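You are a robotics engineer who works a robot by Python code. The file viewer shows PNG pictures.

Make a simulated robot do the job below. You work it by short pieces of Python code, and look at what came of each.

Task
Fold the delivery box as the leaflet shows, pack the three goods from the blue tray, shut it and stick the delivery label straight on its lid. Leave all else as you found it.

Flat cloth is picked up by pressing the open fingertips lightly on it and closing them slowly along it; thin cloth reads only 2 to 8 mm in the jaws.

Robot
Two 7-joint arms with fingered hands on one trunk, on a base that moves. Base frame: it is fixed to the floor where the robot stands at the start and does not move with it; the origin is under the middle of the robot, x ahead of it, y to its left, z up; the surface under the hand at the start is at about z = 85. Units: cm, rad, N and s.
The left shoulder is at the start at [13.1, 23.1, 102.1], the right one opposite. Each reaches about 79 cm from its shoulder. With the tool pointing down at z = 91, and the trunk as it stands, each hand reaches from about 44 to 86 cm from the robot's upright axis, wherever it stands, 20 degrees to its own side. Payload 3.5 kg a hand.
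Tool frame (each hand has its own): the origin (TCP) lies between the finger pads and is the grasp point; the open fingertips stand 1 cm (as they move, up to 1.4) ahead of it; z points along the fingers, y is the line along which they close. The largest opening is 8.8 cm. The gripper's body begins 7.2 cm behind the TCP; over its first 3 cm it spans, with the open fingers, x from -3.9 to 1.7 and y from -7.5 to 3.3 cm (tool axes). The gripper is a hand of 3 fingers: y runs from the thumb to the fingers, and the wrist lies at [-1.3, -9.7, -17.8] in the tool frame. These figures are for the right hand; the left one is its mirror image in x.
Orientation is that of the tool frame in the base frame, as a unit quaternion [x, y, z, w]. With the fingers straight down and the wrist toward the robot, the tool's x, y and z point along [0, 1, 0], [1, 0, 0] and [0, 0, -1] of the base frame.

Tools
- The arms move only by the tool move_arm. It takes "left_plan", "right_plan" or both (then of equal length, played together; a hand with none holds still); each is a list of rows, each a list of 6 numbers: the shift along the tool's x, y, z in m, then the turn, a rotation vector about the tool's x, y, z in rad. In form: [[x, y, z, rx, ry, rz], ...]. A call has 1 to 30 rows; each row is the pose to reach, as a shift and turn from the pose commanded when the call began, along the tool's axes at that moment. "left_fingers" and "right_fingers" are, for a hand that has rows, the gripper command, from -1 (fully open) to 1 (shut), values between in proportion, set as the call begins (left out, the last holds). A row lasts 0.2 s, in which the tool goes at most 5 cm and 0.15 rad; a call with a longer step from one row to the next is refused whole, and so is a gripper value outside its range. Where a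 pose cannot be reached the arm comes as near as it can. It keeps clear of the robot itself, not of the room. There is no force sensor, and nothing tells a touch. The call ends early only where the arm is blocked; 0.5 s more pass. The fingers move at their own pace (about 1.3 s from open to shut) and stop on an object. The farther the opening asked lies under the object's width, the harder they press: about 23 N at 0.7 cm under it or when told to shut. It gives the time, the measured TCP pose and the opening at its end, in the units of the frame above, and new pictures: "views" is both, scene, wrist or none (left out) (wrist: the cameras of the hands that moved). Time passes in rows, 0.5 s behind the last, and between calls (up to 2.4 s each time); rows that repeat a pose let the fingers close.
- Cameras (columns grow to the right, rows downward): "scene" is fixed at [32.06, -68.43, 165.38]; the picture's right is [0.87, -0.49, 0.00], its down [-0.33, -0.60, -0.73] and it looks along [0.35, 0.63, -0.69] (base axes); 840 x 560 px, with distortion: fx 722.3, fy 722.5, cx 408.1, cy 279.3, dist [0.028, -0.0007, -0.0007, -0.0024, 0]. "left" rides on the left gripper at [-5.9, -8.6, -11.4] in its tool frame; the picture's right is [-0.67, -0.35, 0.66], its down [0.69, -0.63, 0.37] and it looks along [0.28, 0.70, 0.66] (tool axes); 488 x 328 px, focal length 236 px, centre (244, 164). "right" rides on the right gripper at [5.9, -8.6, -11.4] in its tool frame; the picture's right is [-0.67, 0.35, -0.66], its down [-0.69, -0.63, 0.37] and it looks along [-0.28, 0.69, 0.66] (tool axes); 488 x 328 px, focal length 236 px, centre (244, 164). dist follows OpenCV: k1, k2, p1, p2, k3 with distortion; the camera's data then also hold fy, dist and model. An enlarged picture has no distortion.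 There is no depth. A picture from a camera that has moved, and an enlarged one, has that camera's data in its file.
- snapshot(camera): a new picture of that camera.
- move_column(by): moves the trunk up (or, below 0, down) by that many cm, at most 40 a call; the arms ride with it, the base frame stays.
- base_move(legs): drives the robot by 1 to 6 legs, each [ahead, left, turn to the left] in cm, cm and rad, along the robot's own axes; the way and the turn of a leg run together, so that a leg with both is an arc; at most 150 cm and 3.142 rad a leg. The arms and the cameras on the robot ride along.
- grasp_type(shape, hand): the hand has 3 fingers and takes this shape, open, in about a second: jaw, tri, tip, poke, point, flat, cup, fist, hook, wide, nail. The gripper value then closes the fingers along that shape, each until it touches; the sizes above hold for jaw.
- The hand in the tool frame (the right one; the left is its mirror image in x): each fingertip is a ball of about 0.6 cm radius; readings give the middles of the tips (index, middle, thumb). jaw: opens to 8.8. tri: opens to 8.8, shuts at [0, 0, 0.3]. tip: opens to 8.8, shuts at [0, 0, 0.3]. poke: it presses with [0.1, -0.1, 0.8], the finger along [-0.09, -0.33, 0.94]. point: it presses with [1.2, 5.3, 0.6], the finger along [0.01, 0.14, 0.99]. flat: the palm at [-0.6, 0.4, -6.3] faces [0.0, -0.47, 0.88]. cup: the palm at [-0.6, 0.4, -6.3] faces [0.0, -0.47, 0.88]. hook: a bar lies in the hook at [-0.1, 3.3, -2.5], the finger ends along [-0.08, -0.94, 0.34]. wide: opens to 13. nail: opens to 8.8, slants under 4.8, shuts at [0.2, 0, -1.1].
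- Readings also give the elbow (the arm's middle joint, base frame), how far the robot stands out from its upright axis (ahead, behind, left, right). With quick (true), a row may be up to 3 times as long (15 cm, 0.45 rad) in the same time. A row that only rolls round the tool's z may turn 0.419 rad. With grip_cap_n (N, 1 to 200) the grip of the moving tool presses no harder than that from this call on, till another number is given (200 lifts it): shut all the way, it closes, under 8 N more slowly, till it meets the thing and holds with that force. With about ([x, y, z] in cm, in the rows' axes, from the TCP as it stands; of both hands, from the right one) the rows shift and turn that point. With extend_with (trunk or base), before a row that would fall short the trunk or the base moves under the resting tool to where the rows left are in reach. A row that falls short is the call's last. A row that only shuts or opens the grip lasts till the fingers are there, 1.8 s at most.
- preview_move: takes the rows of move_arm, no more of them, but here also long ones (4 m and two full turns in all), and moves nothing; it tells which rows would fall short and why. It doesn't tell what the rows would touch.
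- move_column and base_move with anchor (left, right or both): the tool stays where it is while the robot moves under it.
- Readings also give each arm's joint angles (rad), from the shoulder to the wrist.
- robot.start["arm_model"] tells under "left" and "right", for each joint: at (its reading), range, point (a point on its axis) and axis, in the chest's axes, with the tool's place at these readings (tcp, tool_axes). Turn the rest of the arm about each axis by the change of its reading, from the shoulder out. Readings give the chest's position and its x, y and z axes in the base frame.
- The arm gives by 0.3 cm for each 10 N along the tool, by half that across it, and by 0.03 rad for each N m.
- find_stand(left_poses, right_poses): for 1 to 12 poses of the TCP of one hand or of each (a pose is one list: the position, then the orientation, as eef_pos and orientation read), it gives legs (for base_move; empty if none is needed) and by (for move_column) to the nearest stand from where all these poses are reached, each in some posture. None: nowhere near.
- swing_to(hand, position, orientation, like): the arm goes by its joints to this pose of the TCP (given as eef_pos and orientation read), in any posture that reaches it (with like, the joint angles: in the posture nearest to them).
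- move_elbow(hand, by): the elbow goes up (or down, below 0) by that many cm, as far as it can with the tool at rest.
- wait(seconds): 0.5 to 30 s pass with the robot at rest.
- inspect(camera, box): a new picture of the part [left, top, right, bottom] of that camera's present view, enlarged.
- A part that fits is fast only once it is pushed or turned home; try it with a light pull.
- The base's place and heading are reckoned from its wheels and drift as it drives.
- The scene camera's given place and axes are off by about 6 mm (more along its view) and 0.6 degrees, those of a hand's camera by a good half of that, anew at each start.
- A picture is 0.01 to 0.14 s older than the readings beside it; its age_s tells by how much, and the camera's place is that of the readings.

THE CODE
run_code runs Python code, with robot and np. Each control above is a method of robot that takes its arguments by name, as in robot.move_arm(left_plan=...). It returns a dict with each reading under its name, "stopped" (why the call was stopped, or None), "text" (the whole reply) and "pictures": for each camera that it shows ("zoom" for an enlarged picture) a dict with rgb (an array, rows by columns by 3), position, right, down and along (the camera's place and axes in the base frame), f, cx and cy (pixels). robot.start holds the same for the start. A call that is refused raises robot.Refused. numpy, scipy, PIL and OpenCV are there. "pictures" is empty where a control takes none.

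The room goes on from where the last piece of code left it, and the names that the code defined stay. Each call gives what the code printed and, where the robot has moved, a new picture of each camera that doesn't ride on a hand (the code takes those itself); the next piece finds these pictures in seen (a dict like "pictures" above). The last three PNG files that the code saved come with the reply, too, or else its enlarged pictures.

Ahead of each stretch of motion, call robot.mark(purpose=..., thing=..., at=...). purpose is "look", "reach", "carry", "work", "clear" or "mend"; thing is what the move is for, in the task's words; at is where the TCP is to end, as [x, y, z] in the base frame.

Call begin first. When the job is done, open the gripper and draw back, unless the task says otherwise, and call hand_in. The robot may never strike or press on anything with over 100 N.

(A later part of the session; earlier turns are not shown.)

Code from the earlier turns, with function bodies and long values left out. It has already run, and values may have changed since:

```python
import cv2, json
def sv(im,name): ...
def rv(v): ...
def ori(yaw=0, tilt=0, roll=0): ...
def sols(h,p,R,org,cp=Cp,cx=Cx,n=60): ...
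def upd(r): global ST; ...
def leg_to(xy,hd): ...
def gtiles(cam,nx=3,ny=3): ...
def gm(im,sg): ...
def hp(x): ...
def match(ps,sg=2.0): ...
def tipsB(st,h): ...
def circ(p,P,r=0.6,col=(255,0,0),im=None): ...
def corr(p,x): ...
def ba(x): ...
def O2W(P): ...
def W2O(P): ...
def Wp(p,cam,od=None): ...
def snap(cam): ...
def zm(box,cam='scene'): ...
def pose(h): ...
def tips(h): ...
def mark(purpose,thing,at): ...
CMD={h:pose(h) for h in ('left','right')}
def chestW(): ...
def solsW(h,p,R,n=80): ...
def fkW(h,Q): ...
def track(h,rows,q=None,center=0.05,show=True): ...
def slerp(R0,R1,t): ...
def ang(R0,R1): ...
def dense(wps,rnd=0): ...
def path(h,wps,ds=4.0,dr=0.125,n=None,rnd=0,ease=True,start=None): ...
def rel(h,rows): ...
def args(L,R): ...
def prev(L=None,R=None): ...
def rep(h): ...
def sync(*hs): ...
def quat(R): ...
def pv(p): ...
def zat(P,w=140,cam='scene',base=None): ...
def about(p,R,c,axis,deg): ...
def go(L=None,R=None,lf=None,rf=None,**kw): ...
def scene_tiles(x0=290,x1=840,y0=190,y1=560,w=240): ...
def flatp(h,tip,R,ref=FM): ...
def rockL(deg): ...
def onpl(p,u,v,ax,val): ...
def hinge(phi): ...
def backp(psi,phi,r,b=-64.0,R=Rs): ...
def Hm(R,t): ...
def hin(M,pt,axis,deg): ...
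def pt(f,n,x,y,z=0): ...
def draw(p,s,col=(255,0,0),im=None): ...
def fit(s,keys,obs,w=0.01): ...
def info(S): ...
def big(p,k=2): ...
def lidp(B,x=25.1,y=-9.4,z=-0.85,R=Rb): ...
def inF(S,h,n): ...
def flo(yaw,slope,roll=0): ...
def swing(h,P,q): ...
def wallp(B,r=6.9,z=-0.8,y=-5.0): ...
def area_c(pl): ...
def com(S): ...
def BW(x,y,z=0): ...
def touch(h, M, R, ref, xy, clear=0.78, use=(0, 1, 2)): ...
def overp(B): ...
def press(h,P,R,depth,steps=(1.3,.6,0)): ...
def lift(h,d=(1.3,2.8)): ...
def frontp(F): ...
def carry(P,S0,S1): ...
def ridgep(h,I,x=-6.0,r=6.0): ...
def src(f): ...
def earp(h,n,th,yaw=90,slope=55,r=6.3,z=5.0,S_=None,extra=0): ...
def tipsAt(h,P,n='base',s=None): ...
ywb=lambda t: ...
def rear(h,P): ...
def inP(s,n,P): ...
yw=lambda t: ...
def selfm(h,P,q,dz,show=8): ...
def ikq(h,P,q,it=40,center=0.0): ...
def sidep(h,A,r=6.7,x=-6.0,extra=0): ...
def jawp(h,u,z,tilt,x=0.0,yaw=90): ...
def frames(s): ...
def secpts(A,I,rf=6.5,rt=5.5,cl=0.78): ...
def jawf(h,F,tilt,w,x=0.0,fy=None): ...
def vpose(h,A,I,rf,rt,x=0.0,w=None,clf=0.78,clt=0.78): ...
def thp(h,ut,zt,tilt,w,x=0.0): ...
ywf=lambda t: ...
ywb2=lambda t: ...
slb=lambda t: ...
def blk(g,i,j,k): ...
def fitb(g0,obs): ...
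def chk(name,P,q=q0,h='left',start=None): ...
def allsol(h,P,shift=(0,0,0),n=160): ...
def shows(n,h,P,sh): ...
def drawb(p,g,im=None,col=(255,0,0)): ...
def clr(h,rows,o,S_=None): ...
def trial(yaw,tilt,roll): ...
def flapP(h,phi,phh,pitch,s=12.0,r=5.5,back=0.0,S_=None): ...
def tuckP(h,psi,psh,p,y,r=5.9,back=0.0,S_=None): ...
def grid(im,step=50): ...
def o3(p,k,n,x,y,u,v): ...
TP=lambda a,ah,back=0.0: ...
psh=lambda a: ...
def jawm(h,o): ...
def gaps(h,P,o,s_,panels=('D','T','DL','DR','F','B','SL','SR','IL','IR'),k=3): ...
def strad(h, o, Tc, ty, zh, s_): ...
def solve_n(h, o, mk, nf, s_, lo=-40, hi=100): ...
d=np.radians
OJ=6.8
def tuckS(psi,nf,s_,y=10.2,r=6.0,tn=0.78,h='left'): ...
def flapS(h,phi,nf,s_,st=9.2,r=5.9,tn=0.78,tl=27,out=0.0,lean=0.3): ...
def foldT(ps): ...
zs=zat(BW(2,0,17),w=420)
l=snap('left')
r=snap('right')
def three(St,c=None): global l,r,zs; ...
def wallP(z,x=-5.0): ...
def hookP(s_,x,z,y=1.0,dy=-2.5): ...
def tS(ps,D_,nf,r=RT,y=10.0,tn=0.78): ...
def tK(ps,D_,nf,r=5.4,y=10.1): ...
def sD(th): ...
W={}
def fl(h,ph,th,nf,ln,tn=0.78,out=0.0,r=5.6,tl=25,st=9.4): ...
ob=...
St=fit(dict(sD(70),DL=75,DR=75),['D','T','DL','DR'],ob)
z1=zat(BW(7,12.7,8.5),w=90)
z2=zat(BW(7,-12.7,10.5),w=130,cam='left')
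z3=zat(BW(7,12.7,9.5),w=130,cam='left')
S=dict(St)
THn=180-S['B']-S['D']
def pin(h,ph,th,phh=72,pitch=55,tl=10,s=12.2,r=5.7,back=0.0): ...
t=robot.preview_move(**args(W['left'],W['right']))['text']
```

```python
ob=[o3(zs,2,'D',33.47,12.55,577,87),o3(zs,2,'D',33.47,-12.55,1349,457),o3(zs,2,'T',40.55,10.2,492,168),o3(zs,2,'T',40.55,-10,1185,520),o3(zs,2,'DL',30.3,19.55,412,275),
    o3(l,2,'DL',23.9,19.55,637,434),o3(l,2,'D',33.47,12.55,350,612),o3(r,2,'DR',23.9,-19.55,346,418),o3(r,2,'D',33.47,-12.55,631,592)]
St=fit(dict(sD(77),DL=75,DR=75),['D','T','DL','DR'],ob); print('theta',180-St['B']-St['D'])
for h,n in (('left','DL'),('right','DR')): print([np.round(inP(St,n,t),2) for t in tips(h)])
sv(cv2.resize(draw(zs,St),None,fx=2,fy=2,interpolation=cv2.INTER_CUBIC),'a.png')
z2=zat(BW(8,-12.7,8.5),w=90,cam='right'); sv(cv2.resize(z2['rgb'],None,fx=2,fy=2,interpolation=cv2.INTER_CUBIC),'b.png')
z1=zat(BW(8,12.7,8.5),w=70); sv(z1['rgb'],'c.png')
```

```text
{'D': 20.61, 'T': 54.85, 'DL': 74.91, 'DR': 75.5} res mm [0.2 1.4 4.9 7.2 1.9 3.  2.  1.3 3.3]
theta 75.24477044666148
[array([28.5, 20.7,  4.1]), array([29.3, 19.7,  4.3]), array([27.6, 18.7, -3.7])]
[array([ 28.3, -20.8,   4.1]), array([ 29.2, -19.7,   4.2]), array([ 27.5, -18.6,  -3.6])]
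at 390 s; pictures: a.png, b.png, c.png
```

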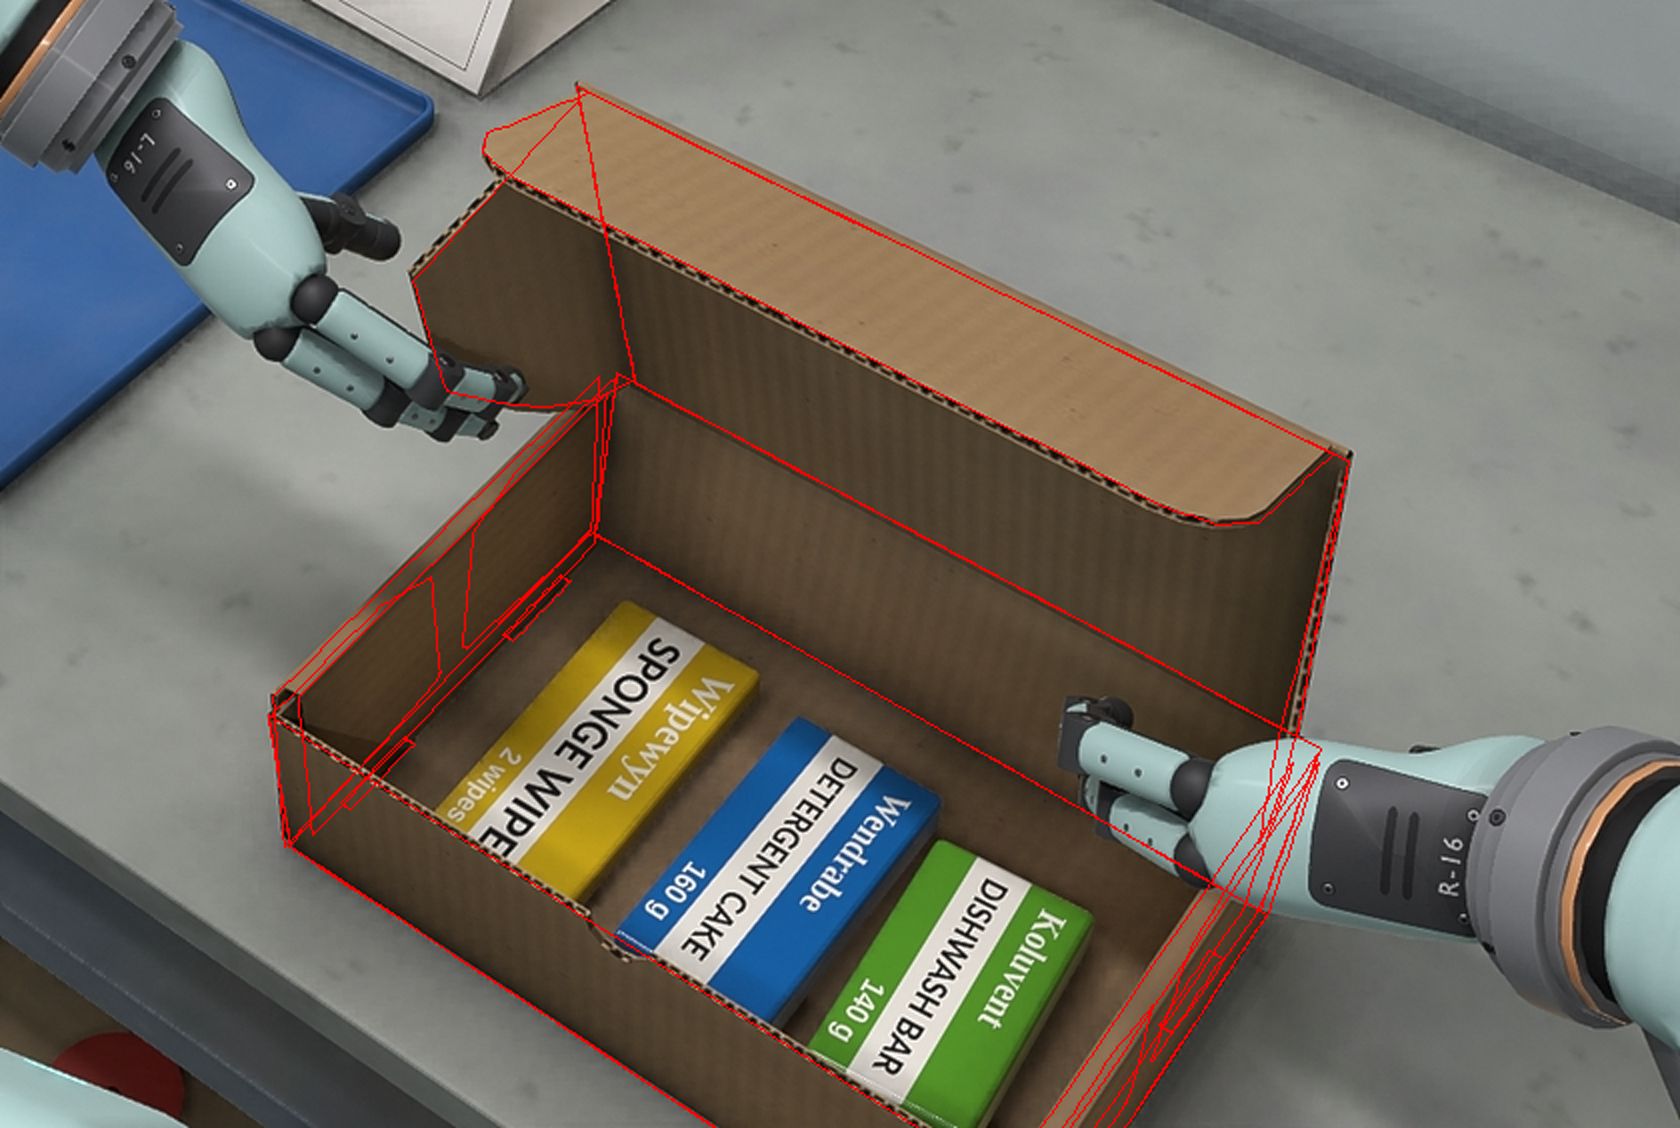

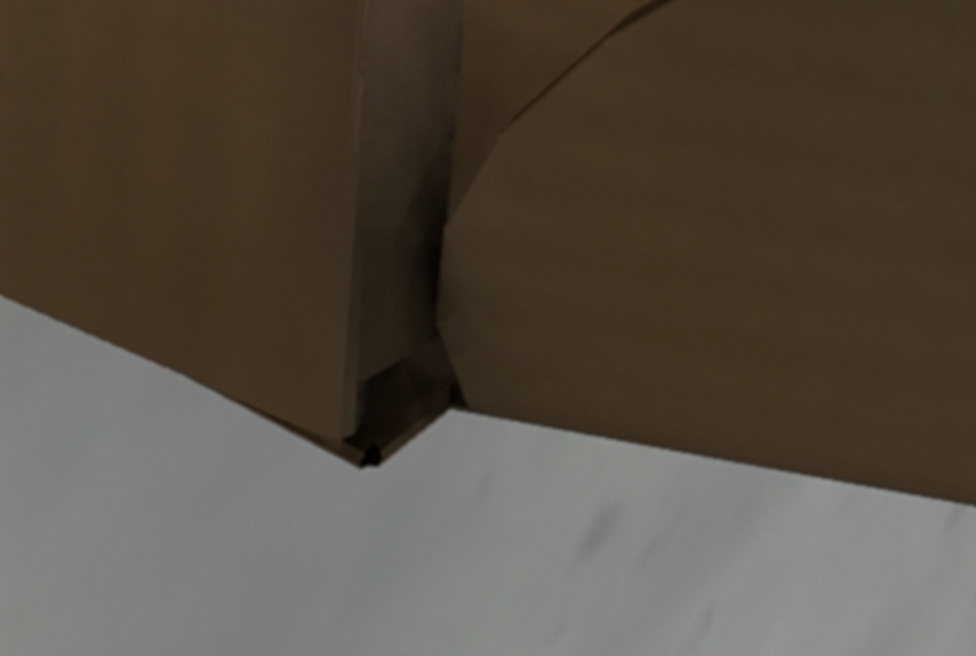

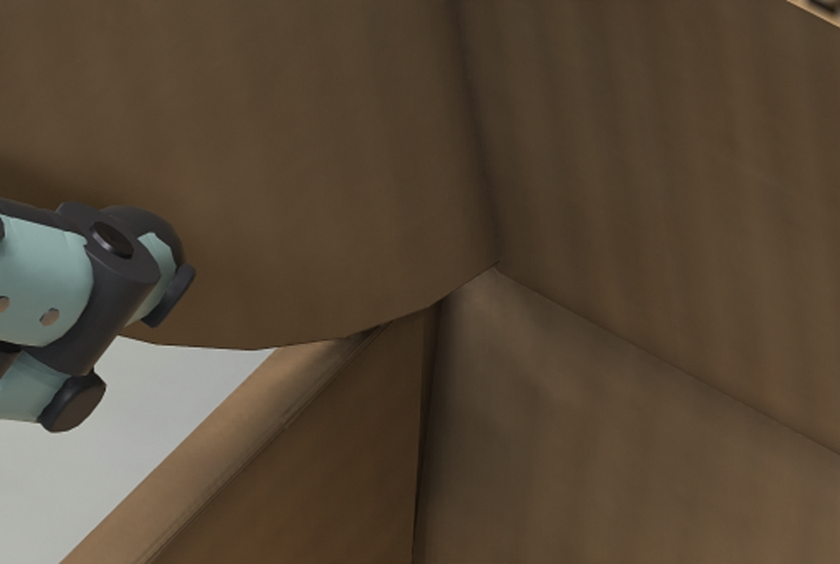

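```python
S=dict(St); THn=180-S['B']-S['D']
for h in ('left','right'):
    W[h]=path(h,[pin(h,75,THn,72,56,12,r=5.5)],ds=1.2,dr=0.08); print(len(W[h]))
go(L=W['left'],R=W['right'],lf=1-2*4.0/8.8,rf=1-2*4.0/8.8)
go(L=[CMD['left']],R=[CMD['right']],lf=1,rf=1,grip_cap_n=14)
for h,n in (('left','DL'),('right','DR')): print([np.round(inP(S,n,t),2) for t in tips(h)])
three(S)
```

```text
3
3
left tcp [ 53.49 -36.22 103.63] off [ 0.01 -0.05 -0.02] rot [-0.1  0.1  0.1] w 4.53 q [ 1.78  1.38 -1.    1.64 -1.08  1.13  1.15] elbow [ 24.  -5. 107.]
   tips [[52.14, -38.69, 103.19], [53.05, -39.1, 104.37], [54.95, -33.74, 103.19]] tool [[-0.54, 2.77, 0.32], [1.0, 2.81, 0.28], [-0.04, -2.9, 0.33]]
right tcp [ 53.48 -64.49 103.53] off [-0.03  0.03 -0.12] rot [-0.4  0.1 -0. ] w 4.58 q [ 1.88  1.36 -1.12  1.67 -1.05  1.05  1.21] elbow [ 25. -97. 109.]
   tips [[52.09, -61.9, 103.12], [52.98, -61.7, 104.12], [54.98, -67.17, 103.2]] tool [[0.49, 2.91, 0.31], [-0.85, 2.75, 0.29], [0.02, -3.08, 0.22]]
left tcp [ 53.54 -36.2  103.59] off [ 0.06 -0.03 -0.06] rot [-0.1  0.1  0.1] w 0.02 q [ 1.78  1.38 -1.    1.64 -1.08  1.13  1.15] elbow [ 24.  -5. 107.]
   tips [[53.32, -36.54, 103.1], [54.24, -36.91, 104.03], [53.95, -35.7, 103.36]] tool [[-0.42, 0.37, 0.31], [0.94, 0.35, 0.42], [-0.04, -0.65, 0.23]]
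right tcp [ 53.53 -64.48 103.49] off [ 0.02  0.03 -0.16] rot [-0.4 -0.  -0.1] w 0.03 q [ 1.88  1.36 -1.12  1.67 -1.05  1.05  1.21] elbow [ 25. -97. 109.]
   tips [[53.45, -64.12, 103.06], [54.19, -63.77, 103.89], [53.96, -65.11, 103.32]] tool [[0.27, 0.34, 0.37], [-0.89, 0.37, 0.42], [0.02, -0.76, 0.17]]
[array([28.5, 18.4,  0.3]), array([29.2, 17.2,  0.3]), array([28.6, 18. , -0.7])]
[array([ 28.5, -18.3,   0.2]), array([ 29.1, -17.3,   0.3]), array([ 28.6, -18. ,  -0.9])]
at 394 s; pictures: scene, a.png, b.png, c.png
```

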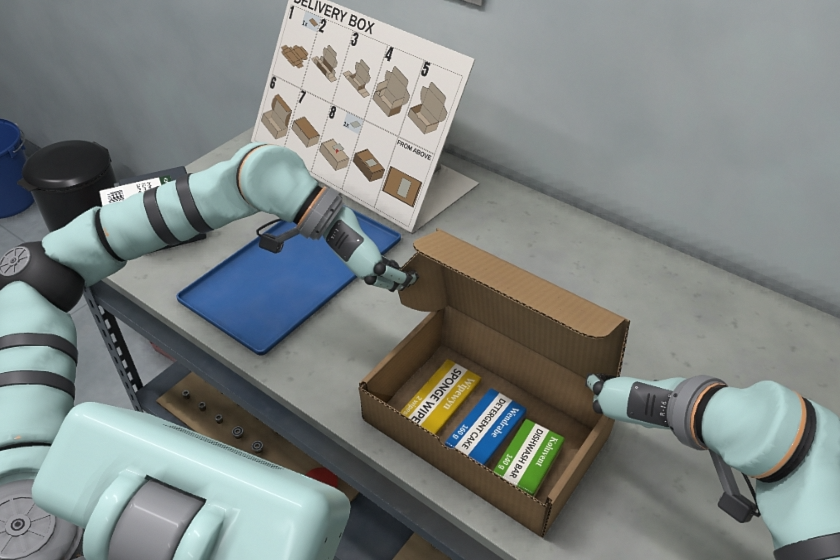

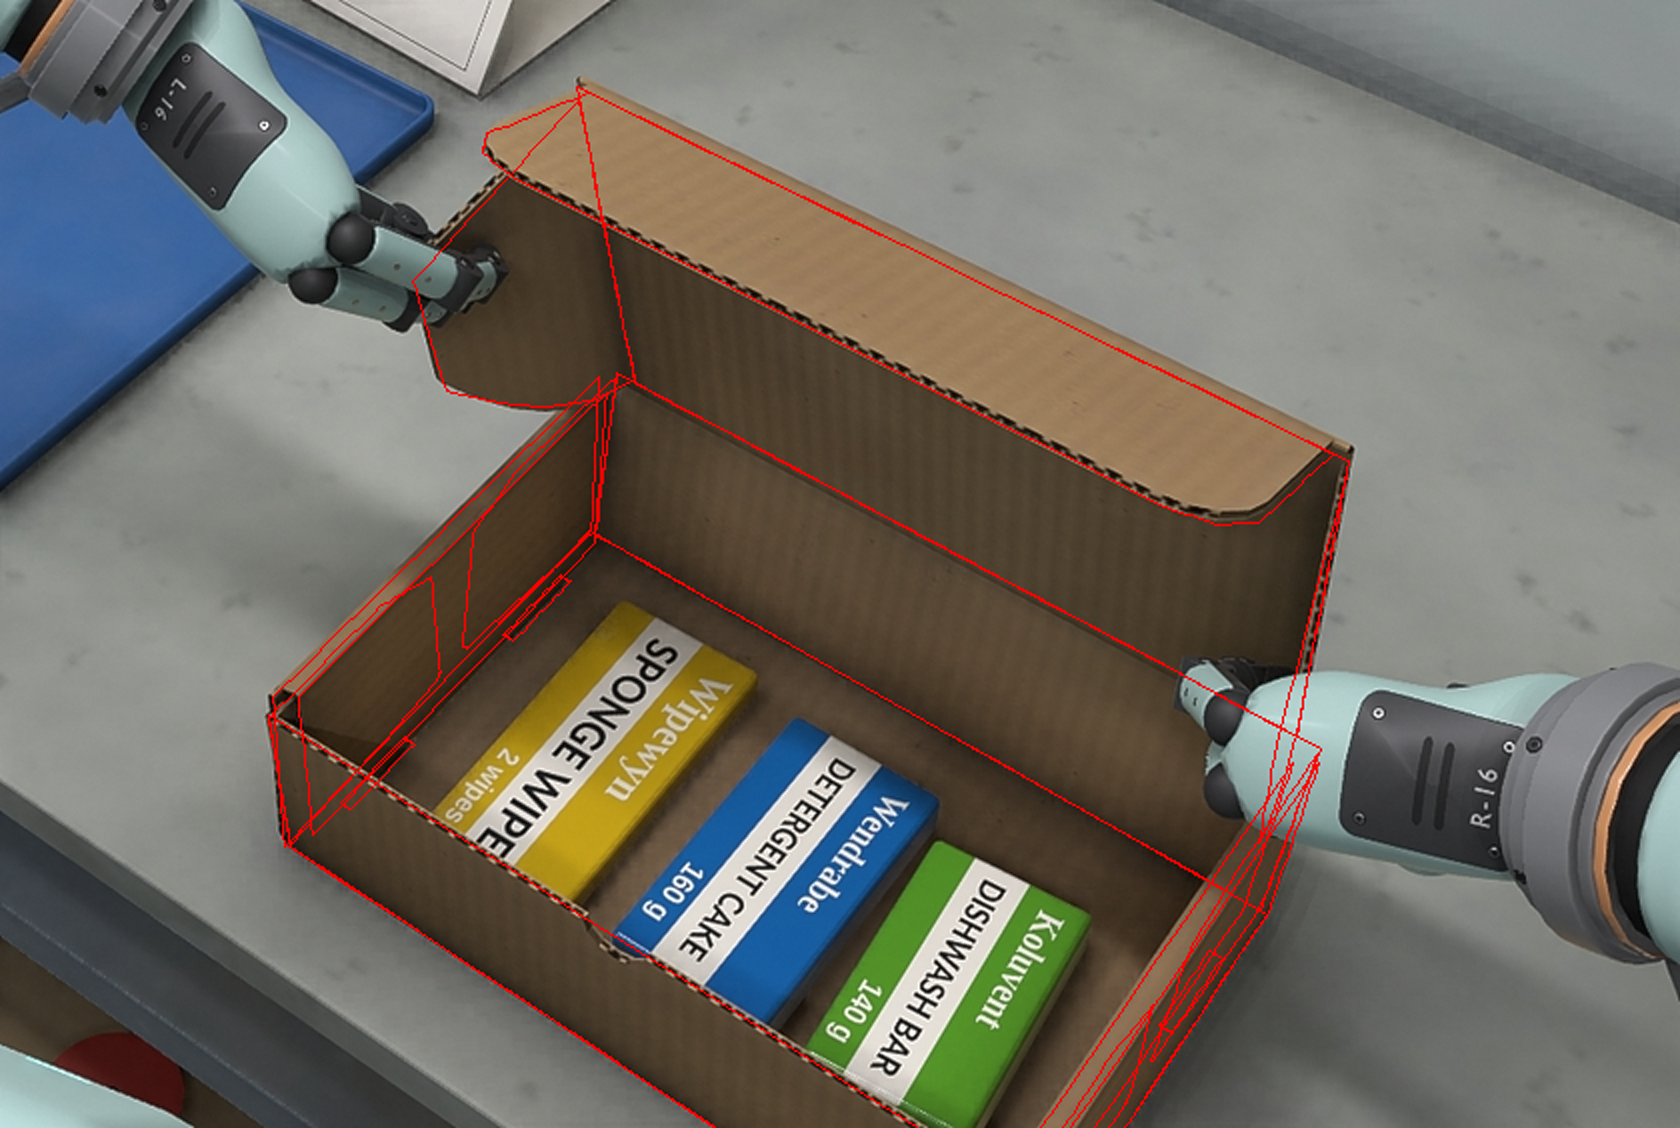

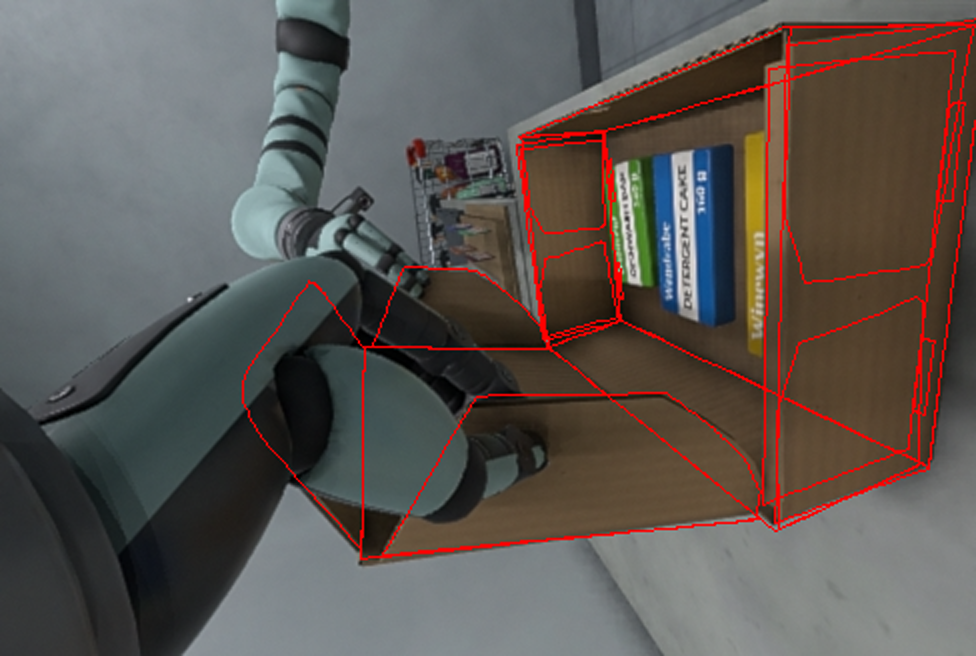

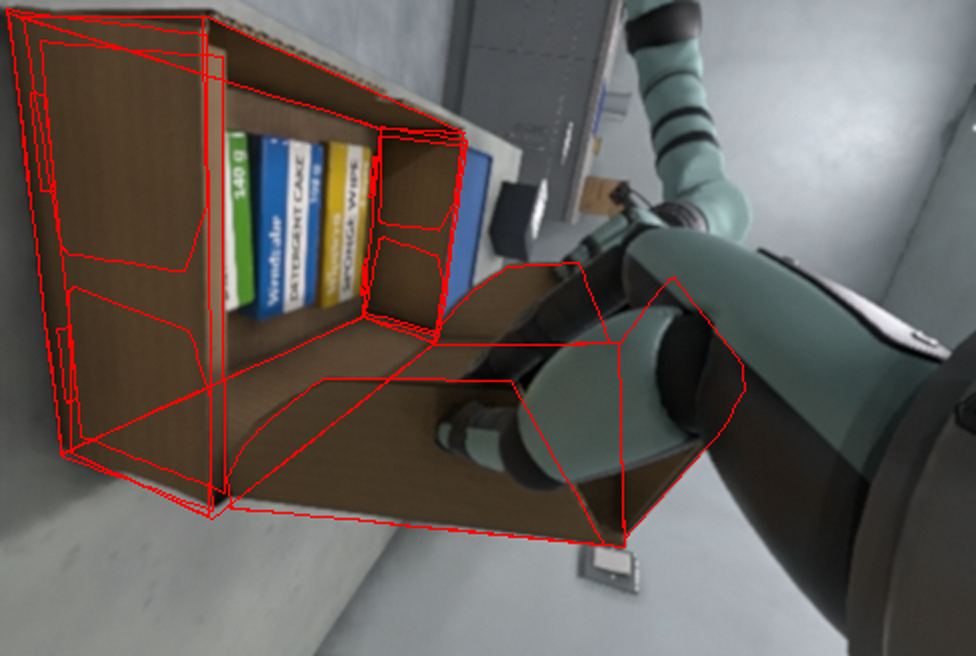

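```python
for h in ('left','right'):
    wp=[pin(h,88,THn+0.5,78,56,10,r=5.5),pin(h,98,THn-2,82,56,8,r=5.5)]+[pin(h,np.interp(th,[42,55,70],[94,97,99]),th,82,np.interp(th,[42,70],[64,56]),8,r=5.5) for th in (67,60,54,48,42)]
    W[h]=path(h,wp,ds=1.4,dr=0.075,rnd=0.6); print(len(W[h])); o=track(h,W[h],show=4)
    print(gaps(h,W[h][-1],0.0,dict(sD(42),DL=94,DR=94),panels=('T','SL','SR','IL','IR','F','D'),k=3))
t=robot.preview_move(**args(W['left'],W['right']))['text']; assert t.startswith('every'),t
mark('work','lid',W['left'][-1][0])
go(L=W['left'],R=W['right'])
St=dict(sD(42),DL=94,DR=94); three(St)
```

```text
10
0 [ 1.79  1.37 -1.02  1.65 -1.11  1.09  1.23] err 0.00 elbow [ 24.  -6. 107.] wrist [ 46. -22. 116.]
4 [ 1.8   1.47 -1.1   1.97 -1.39  0.69  1.74] err 0.00 elbow [ 22.  -4. 108.] wrist [ 41. -25. 113.]
8 [ 1.57  1.58 -1.08  2.26 -2.08  0.34  2.28] err 0.00 elbow [ 19.  -2. 106.] wrist [ 35. -25. 105.]
9 [ 1.47  1.57 -0.99  2.28 -2.18  0.35  2.32] err 0.00 elbow [ 19.  -1. 105.] wrist [ 35. -25. 104.]
[(2.5, 'T', 'M3'), (2.5, 'T', 'palm'), (2.8, 'IL', 'I0')]
10
0 [ 1.89  1.36 -1.13  1.68 -1.08  1.    1.29] err 0.00 elbow [ 25. -97. 109.] wrist [ 46. -79. 116.]
4 [ 1.94  1.44 -1.25  1.99 -1.45  0.62  1.87] err 0.00 elbow [ 23. -98. 110.] wrist [ 41. -75. 113.]
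8 [ 1.63  1.52 -1.11  2.28 -2.3   0.42  2.46] err 0.00 elbow [  21. -101.  106.] wrist [ 35. -75. 105.]
9 [ 1.51  1.5  -1.    2.29 -2.36  0.45  2.45] err 0.00 elbow [  21. -101.  104.] wrist [ 35. -75. 104.]
[(2.5, 'T', 'M3'), (2.5, 'T', 'palm'), (2.8, 'IR', 'I0')]
left tcp [ 48.9  -37.89  97.36] off [0.03 0.14 0.19] rot [-0.   0.2 -0.2] w 0.01 q [ 1.54  1.6  -1.06  2.29 -2.19  0.33  2.37] elbow [ 19.  -1. 106.]
   tips [[48.96, -38.36, 96.9], [49.35, -38.39, 98.06], [49.2, -37.31, 97.23]] tool [[-0.36, 0.47, 0.29], [0.85, 0.33, 0.32], [-0.12, -0.63, 0.2]]
right tcp [ 48.78 -62.67  97.11] off [-0.12 -0.01 -0.06] rot [-0.3 -0.1  0.3] w 0.03 q [ 1.64  1.53 -1.16  2.31 -2.45  0.4   2.59] elbow [  21. -101.  106.]
   tips [[48.89, -62.45, 96.31], [49.3, -62.3, 97.96], [49.1, -63.39, 97.01]] tool [[0.7, 0.25, 0.38], [-1.0, 0.18, 0.32], [0.1, -0.76, 0.19]]
at 396 s; pictures: scene, a.png, b.png, c.png
```

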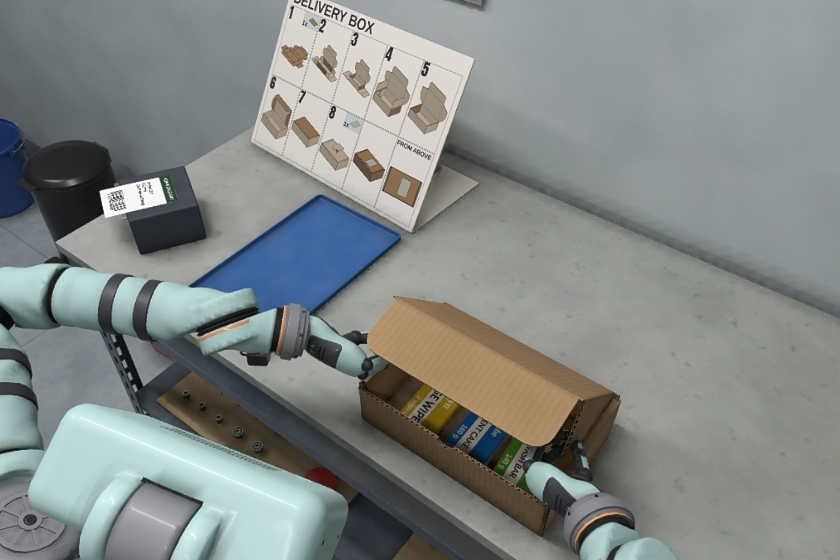

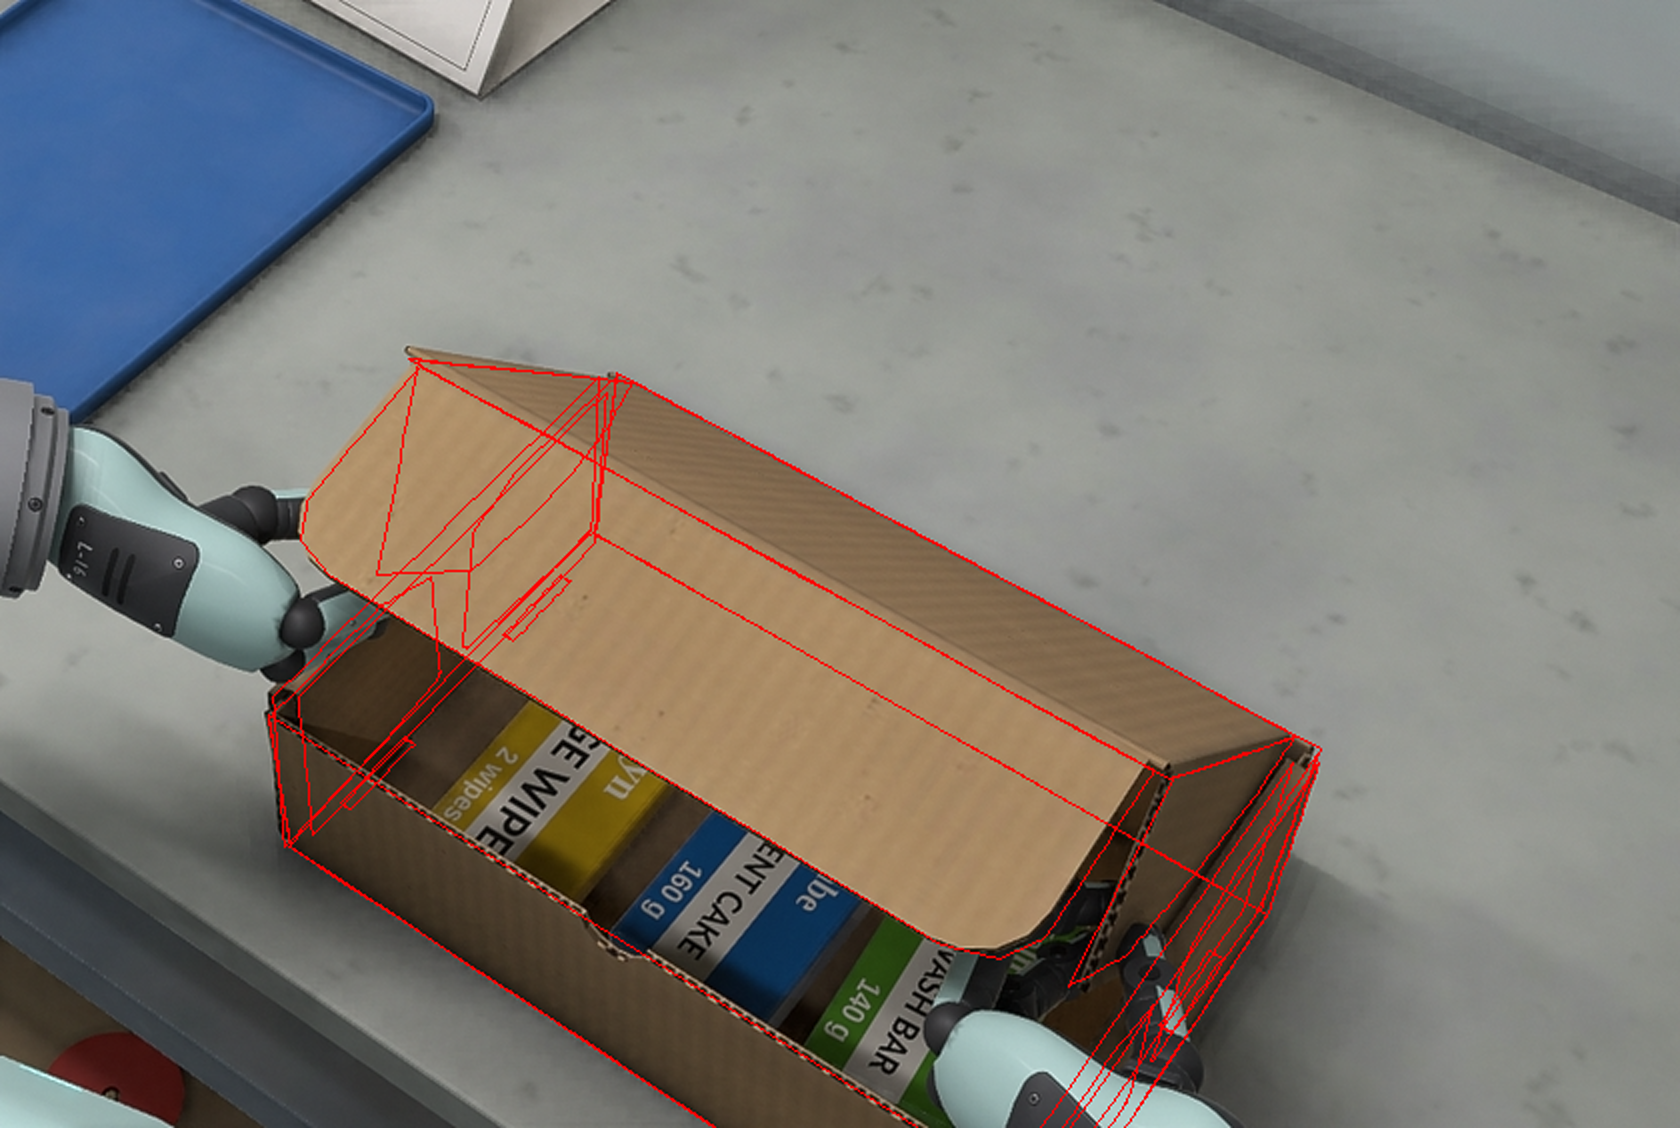

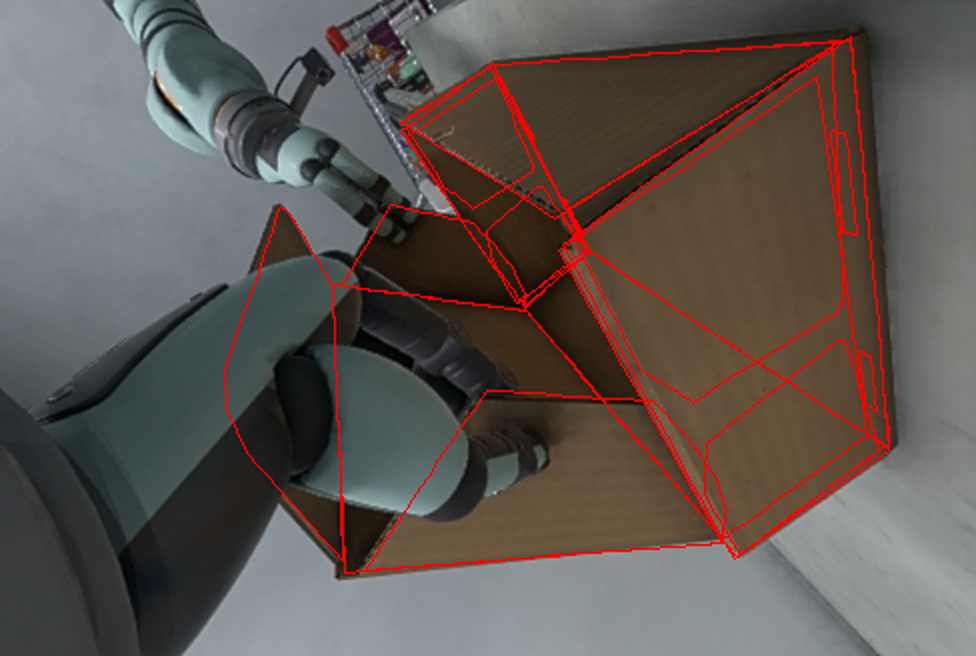

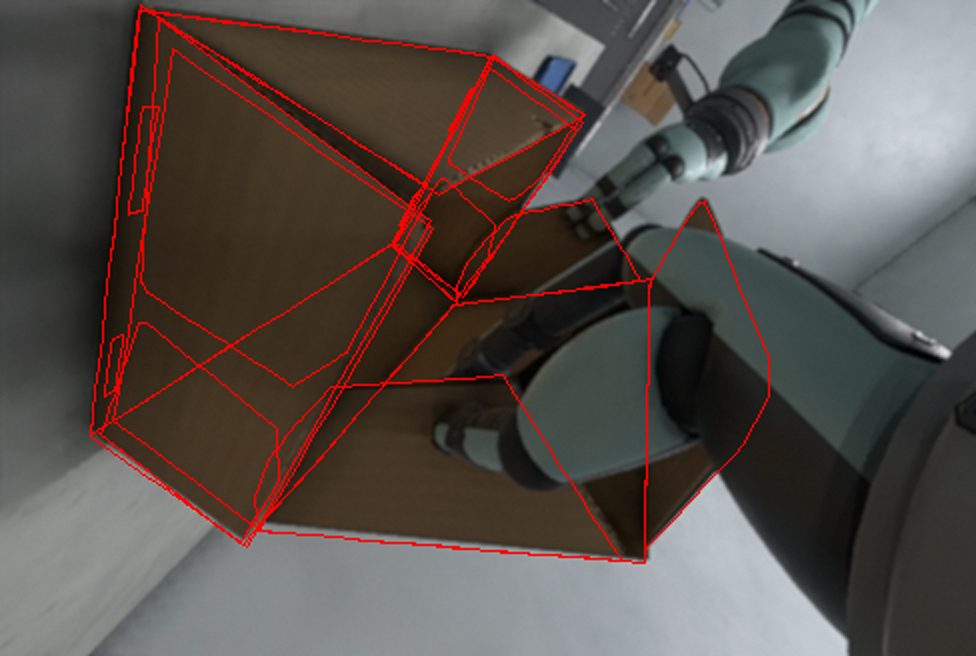

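```python
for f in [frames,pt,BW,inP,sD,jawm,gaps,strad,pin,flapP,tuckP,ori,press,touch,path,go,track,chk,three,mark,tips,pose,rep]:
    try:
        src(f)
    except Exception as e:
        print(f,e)
print(S)
St=dict(sD(42),DL=94,DR=94)
three(St)
```

```text
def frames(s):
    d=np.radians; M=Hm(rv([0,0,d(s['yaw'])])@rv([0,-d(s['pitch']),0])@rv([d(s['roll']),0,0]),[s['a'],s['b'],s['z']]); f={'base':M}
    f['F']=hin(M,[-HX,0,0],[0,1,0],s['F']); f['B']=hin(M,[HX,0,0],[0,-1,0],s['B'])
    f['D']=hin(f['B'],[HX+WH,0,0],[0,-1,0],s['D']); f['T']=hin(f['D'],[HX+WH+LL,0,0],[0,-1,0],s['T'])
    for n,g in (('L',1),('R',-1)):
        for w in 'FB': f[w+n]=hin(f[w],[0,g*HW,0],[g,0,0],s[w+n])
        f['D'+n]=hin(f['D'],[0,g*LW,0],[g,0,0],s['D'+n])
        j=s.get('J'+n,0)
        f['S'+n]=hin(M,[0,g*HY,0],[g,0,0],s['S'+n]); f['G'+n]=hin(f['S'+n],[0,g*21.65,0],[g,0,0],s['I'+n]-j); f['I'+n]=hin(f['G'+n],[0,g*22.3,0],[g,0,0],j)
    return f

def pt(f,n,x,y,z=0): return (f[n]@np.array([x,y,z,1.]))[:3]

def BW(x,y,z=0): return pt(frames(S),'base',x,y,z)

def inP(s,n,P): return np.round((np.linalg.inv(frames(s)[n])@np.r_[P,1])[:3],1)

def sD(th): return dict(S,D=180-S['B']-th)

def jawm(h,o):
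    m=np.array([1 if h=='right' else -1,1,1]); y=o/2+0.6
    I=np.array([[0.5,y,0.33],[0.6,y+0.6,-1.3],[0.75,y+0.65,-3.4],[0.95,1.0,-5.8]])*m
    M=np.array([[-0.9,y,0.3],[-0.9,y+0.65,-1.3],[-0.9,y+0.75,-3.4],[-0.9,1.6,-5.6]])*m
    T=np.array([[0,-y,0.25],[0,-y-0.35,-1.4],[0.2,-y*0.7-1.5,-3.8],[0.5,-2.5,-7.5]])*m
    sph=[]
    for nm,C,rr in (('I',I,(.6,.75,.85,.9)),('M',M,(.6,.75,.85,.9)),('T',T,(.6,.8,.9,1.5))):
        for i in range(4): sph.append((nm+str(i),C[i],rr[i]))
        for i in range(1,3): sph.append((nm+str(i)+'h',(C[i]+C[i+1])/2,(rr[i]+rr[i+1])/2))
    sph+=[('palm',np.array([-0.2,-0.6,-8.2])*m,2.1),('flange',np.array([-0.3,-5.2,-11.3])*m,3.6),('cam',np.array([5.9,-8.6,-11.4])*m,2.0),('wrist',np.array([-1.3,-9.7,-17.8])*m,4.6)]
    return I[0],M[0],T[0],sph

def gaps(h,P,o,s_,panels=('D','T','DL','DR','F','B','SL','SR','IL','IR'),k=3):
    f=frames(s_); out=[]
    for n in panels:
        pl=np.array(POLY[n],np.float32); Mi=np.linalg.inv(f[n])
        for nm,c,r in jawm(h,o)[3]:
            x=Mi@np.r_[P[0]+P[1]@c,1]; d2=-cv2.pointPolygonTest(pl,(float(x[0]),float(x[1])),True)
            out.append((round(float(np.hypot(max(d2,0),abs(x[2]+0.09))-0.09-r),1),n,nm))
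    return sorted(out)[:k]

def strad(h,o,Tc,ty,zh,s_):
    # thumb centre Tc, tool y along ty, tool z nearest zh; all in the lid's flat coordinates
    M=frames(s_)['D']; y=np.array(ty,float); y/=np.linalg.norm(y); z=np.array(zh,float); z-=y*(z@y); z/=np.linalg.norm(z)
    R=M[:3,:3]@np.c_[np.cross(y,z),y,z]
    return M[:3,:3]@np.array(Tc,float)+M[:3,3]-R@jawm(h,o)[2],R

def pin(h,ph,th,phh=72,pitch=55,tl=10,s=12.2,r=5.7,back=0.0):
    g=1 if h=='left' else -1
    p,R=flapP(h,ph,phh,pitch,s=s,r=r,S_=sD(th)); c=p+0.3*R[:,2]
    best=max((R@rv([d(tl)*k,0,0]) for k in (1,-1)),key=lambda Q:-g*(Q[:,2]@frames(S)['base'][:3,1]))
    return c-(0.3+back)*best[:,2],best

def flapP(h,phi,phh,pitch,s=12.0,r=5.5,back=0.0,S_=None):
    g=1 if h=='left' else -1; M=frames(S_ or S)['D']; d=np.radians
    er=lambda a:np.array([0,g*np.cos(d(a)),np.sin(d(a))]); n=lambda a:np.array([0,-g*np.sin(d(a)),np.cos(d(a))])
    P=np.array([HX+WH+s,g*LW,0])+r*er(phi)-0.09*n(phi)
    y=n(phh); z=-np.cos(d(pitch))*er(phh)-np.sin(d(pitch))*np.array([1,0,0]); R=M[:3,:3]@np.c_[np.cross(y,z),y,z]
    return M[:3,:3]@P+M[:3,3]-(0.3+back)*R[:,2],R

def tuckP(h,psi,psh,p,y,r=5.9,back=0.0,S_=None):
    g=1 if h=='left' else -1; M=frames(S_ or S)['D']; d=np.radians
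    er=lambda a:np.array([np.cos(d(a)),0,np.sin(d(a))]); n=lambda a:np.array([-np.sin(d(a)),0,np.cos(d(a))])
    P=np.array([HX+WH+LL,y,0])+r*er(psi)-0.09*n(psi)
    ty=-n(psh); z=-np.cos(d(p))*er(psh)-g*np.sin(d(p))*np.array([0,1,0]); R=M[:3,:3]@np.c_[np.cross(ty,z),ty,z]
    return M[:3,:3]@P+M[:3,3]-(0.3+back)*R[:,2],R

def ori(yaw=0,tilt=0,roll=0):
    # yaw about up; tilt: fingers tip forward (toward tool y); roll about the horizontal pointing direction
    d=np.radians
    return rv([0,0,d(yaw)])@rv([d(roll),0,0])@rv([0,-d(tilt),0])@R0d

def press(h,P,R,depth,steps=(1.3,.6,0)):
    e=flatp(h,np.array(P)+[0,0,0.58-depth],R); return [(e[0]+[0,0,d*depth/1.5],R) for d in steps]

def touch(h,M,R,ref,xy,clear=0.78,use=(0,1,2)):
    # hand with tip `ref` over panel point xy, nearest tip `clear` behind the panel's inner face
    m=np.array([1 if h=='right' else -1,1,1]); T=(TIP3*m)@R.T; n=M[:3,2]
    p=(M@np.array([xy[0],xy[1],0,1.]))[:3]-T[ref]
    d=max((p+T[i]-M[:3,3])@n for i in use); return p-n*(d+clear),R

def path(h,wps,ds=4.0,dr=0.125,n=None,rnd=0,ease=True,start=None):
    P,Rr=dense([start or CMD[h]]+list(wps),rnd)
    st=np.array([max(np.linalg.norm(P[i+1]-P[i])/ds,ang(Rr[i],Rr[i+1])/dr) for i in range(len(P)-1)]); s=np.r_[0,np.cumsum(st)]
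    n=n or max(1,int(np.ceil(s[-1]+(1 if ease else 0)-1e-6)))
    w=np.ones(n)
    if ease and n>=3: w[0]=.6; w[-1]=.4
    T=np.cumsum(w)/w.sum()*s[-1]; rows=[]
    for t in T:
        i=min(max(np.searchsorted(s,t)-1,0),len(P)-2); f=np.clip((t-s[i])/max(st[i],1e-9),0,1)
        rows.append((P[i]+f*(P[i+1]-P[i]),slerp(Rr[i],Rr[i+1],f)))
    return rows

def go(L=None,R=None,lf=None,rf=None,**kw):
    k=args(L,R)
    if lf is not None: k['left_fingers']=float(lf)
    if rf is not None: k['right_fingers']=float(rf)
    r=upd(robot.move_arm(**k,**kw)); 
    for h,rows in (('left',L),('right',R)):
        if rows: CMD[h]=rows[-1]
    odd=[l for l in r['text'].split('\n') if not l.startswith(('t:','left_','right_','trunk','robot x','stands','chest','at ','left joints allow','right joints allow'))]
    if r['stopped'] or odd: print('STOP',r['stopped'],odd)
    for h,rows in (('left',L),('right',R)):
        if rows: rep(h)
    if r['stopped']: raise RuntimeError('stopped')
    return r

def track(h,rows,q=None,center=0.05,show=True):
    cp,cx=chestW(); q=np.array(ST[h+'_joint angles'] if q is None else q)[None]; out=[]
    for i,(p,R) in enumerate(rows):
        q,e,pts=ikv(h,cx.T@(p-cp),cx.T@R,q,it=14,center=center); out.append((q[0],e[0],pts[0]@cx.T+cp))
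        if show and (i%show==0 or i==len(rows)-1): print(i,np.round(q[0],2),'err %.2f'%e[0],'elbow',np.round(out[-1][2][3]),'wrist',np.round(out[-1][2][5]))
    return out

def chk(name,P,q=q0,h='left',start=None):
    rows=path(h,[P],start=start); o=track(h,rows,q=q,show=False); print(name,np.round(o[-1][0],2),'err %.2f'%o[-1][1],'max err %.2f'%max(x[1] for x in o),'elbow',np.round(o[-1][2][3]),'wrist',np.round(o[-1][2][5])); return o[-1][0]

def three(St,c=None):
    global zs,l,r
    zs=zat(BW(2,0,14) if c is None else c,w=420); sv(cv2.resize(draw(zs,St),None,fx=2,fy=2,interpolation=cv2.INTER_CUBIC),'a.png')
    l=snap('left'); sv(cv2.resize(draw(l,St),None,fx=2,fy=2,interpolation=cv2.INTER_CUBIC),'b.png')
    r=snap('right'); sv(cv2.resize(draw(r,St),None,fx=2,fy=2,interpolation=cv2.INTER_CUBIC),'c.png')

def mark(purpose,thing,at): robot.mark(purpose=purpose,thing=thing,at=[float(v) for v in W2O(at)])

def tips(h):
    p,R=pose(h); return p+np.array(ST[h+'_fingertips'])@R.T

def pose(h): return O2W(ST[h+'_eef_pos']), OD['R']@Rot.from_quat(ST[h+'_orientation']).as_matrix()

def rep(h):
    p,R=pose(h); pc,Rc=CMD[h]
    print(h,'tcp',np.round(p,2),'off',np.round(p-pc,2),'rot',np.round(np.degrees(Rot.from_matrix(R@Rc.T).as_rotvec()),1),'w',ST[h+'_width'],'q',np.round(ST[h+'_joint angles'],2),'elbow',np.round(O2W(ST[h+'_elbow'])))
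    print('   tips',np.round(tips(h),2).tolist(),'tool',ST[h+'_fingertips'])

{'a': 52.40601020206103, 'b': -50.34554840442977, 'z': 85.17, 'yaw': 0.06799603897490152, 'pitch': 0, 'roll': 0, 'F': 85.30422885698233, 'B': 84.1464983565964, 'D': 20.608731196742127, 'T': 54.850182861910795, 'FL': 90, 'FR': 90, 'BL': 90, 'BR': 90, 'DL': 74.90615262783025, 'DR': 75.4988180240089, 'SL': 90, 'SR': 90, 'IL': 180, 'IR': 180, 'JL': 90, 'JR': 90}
at 396 s; pictures: a.png, b.png, c.png
```

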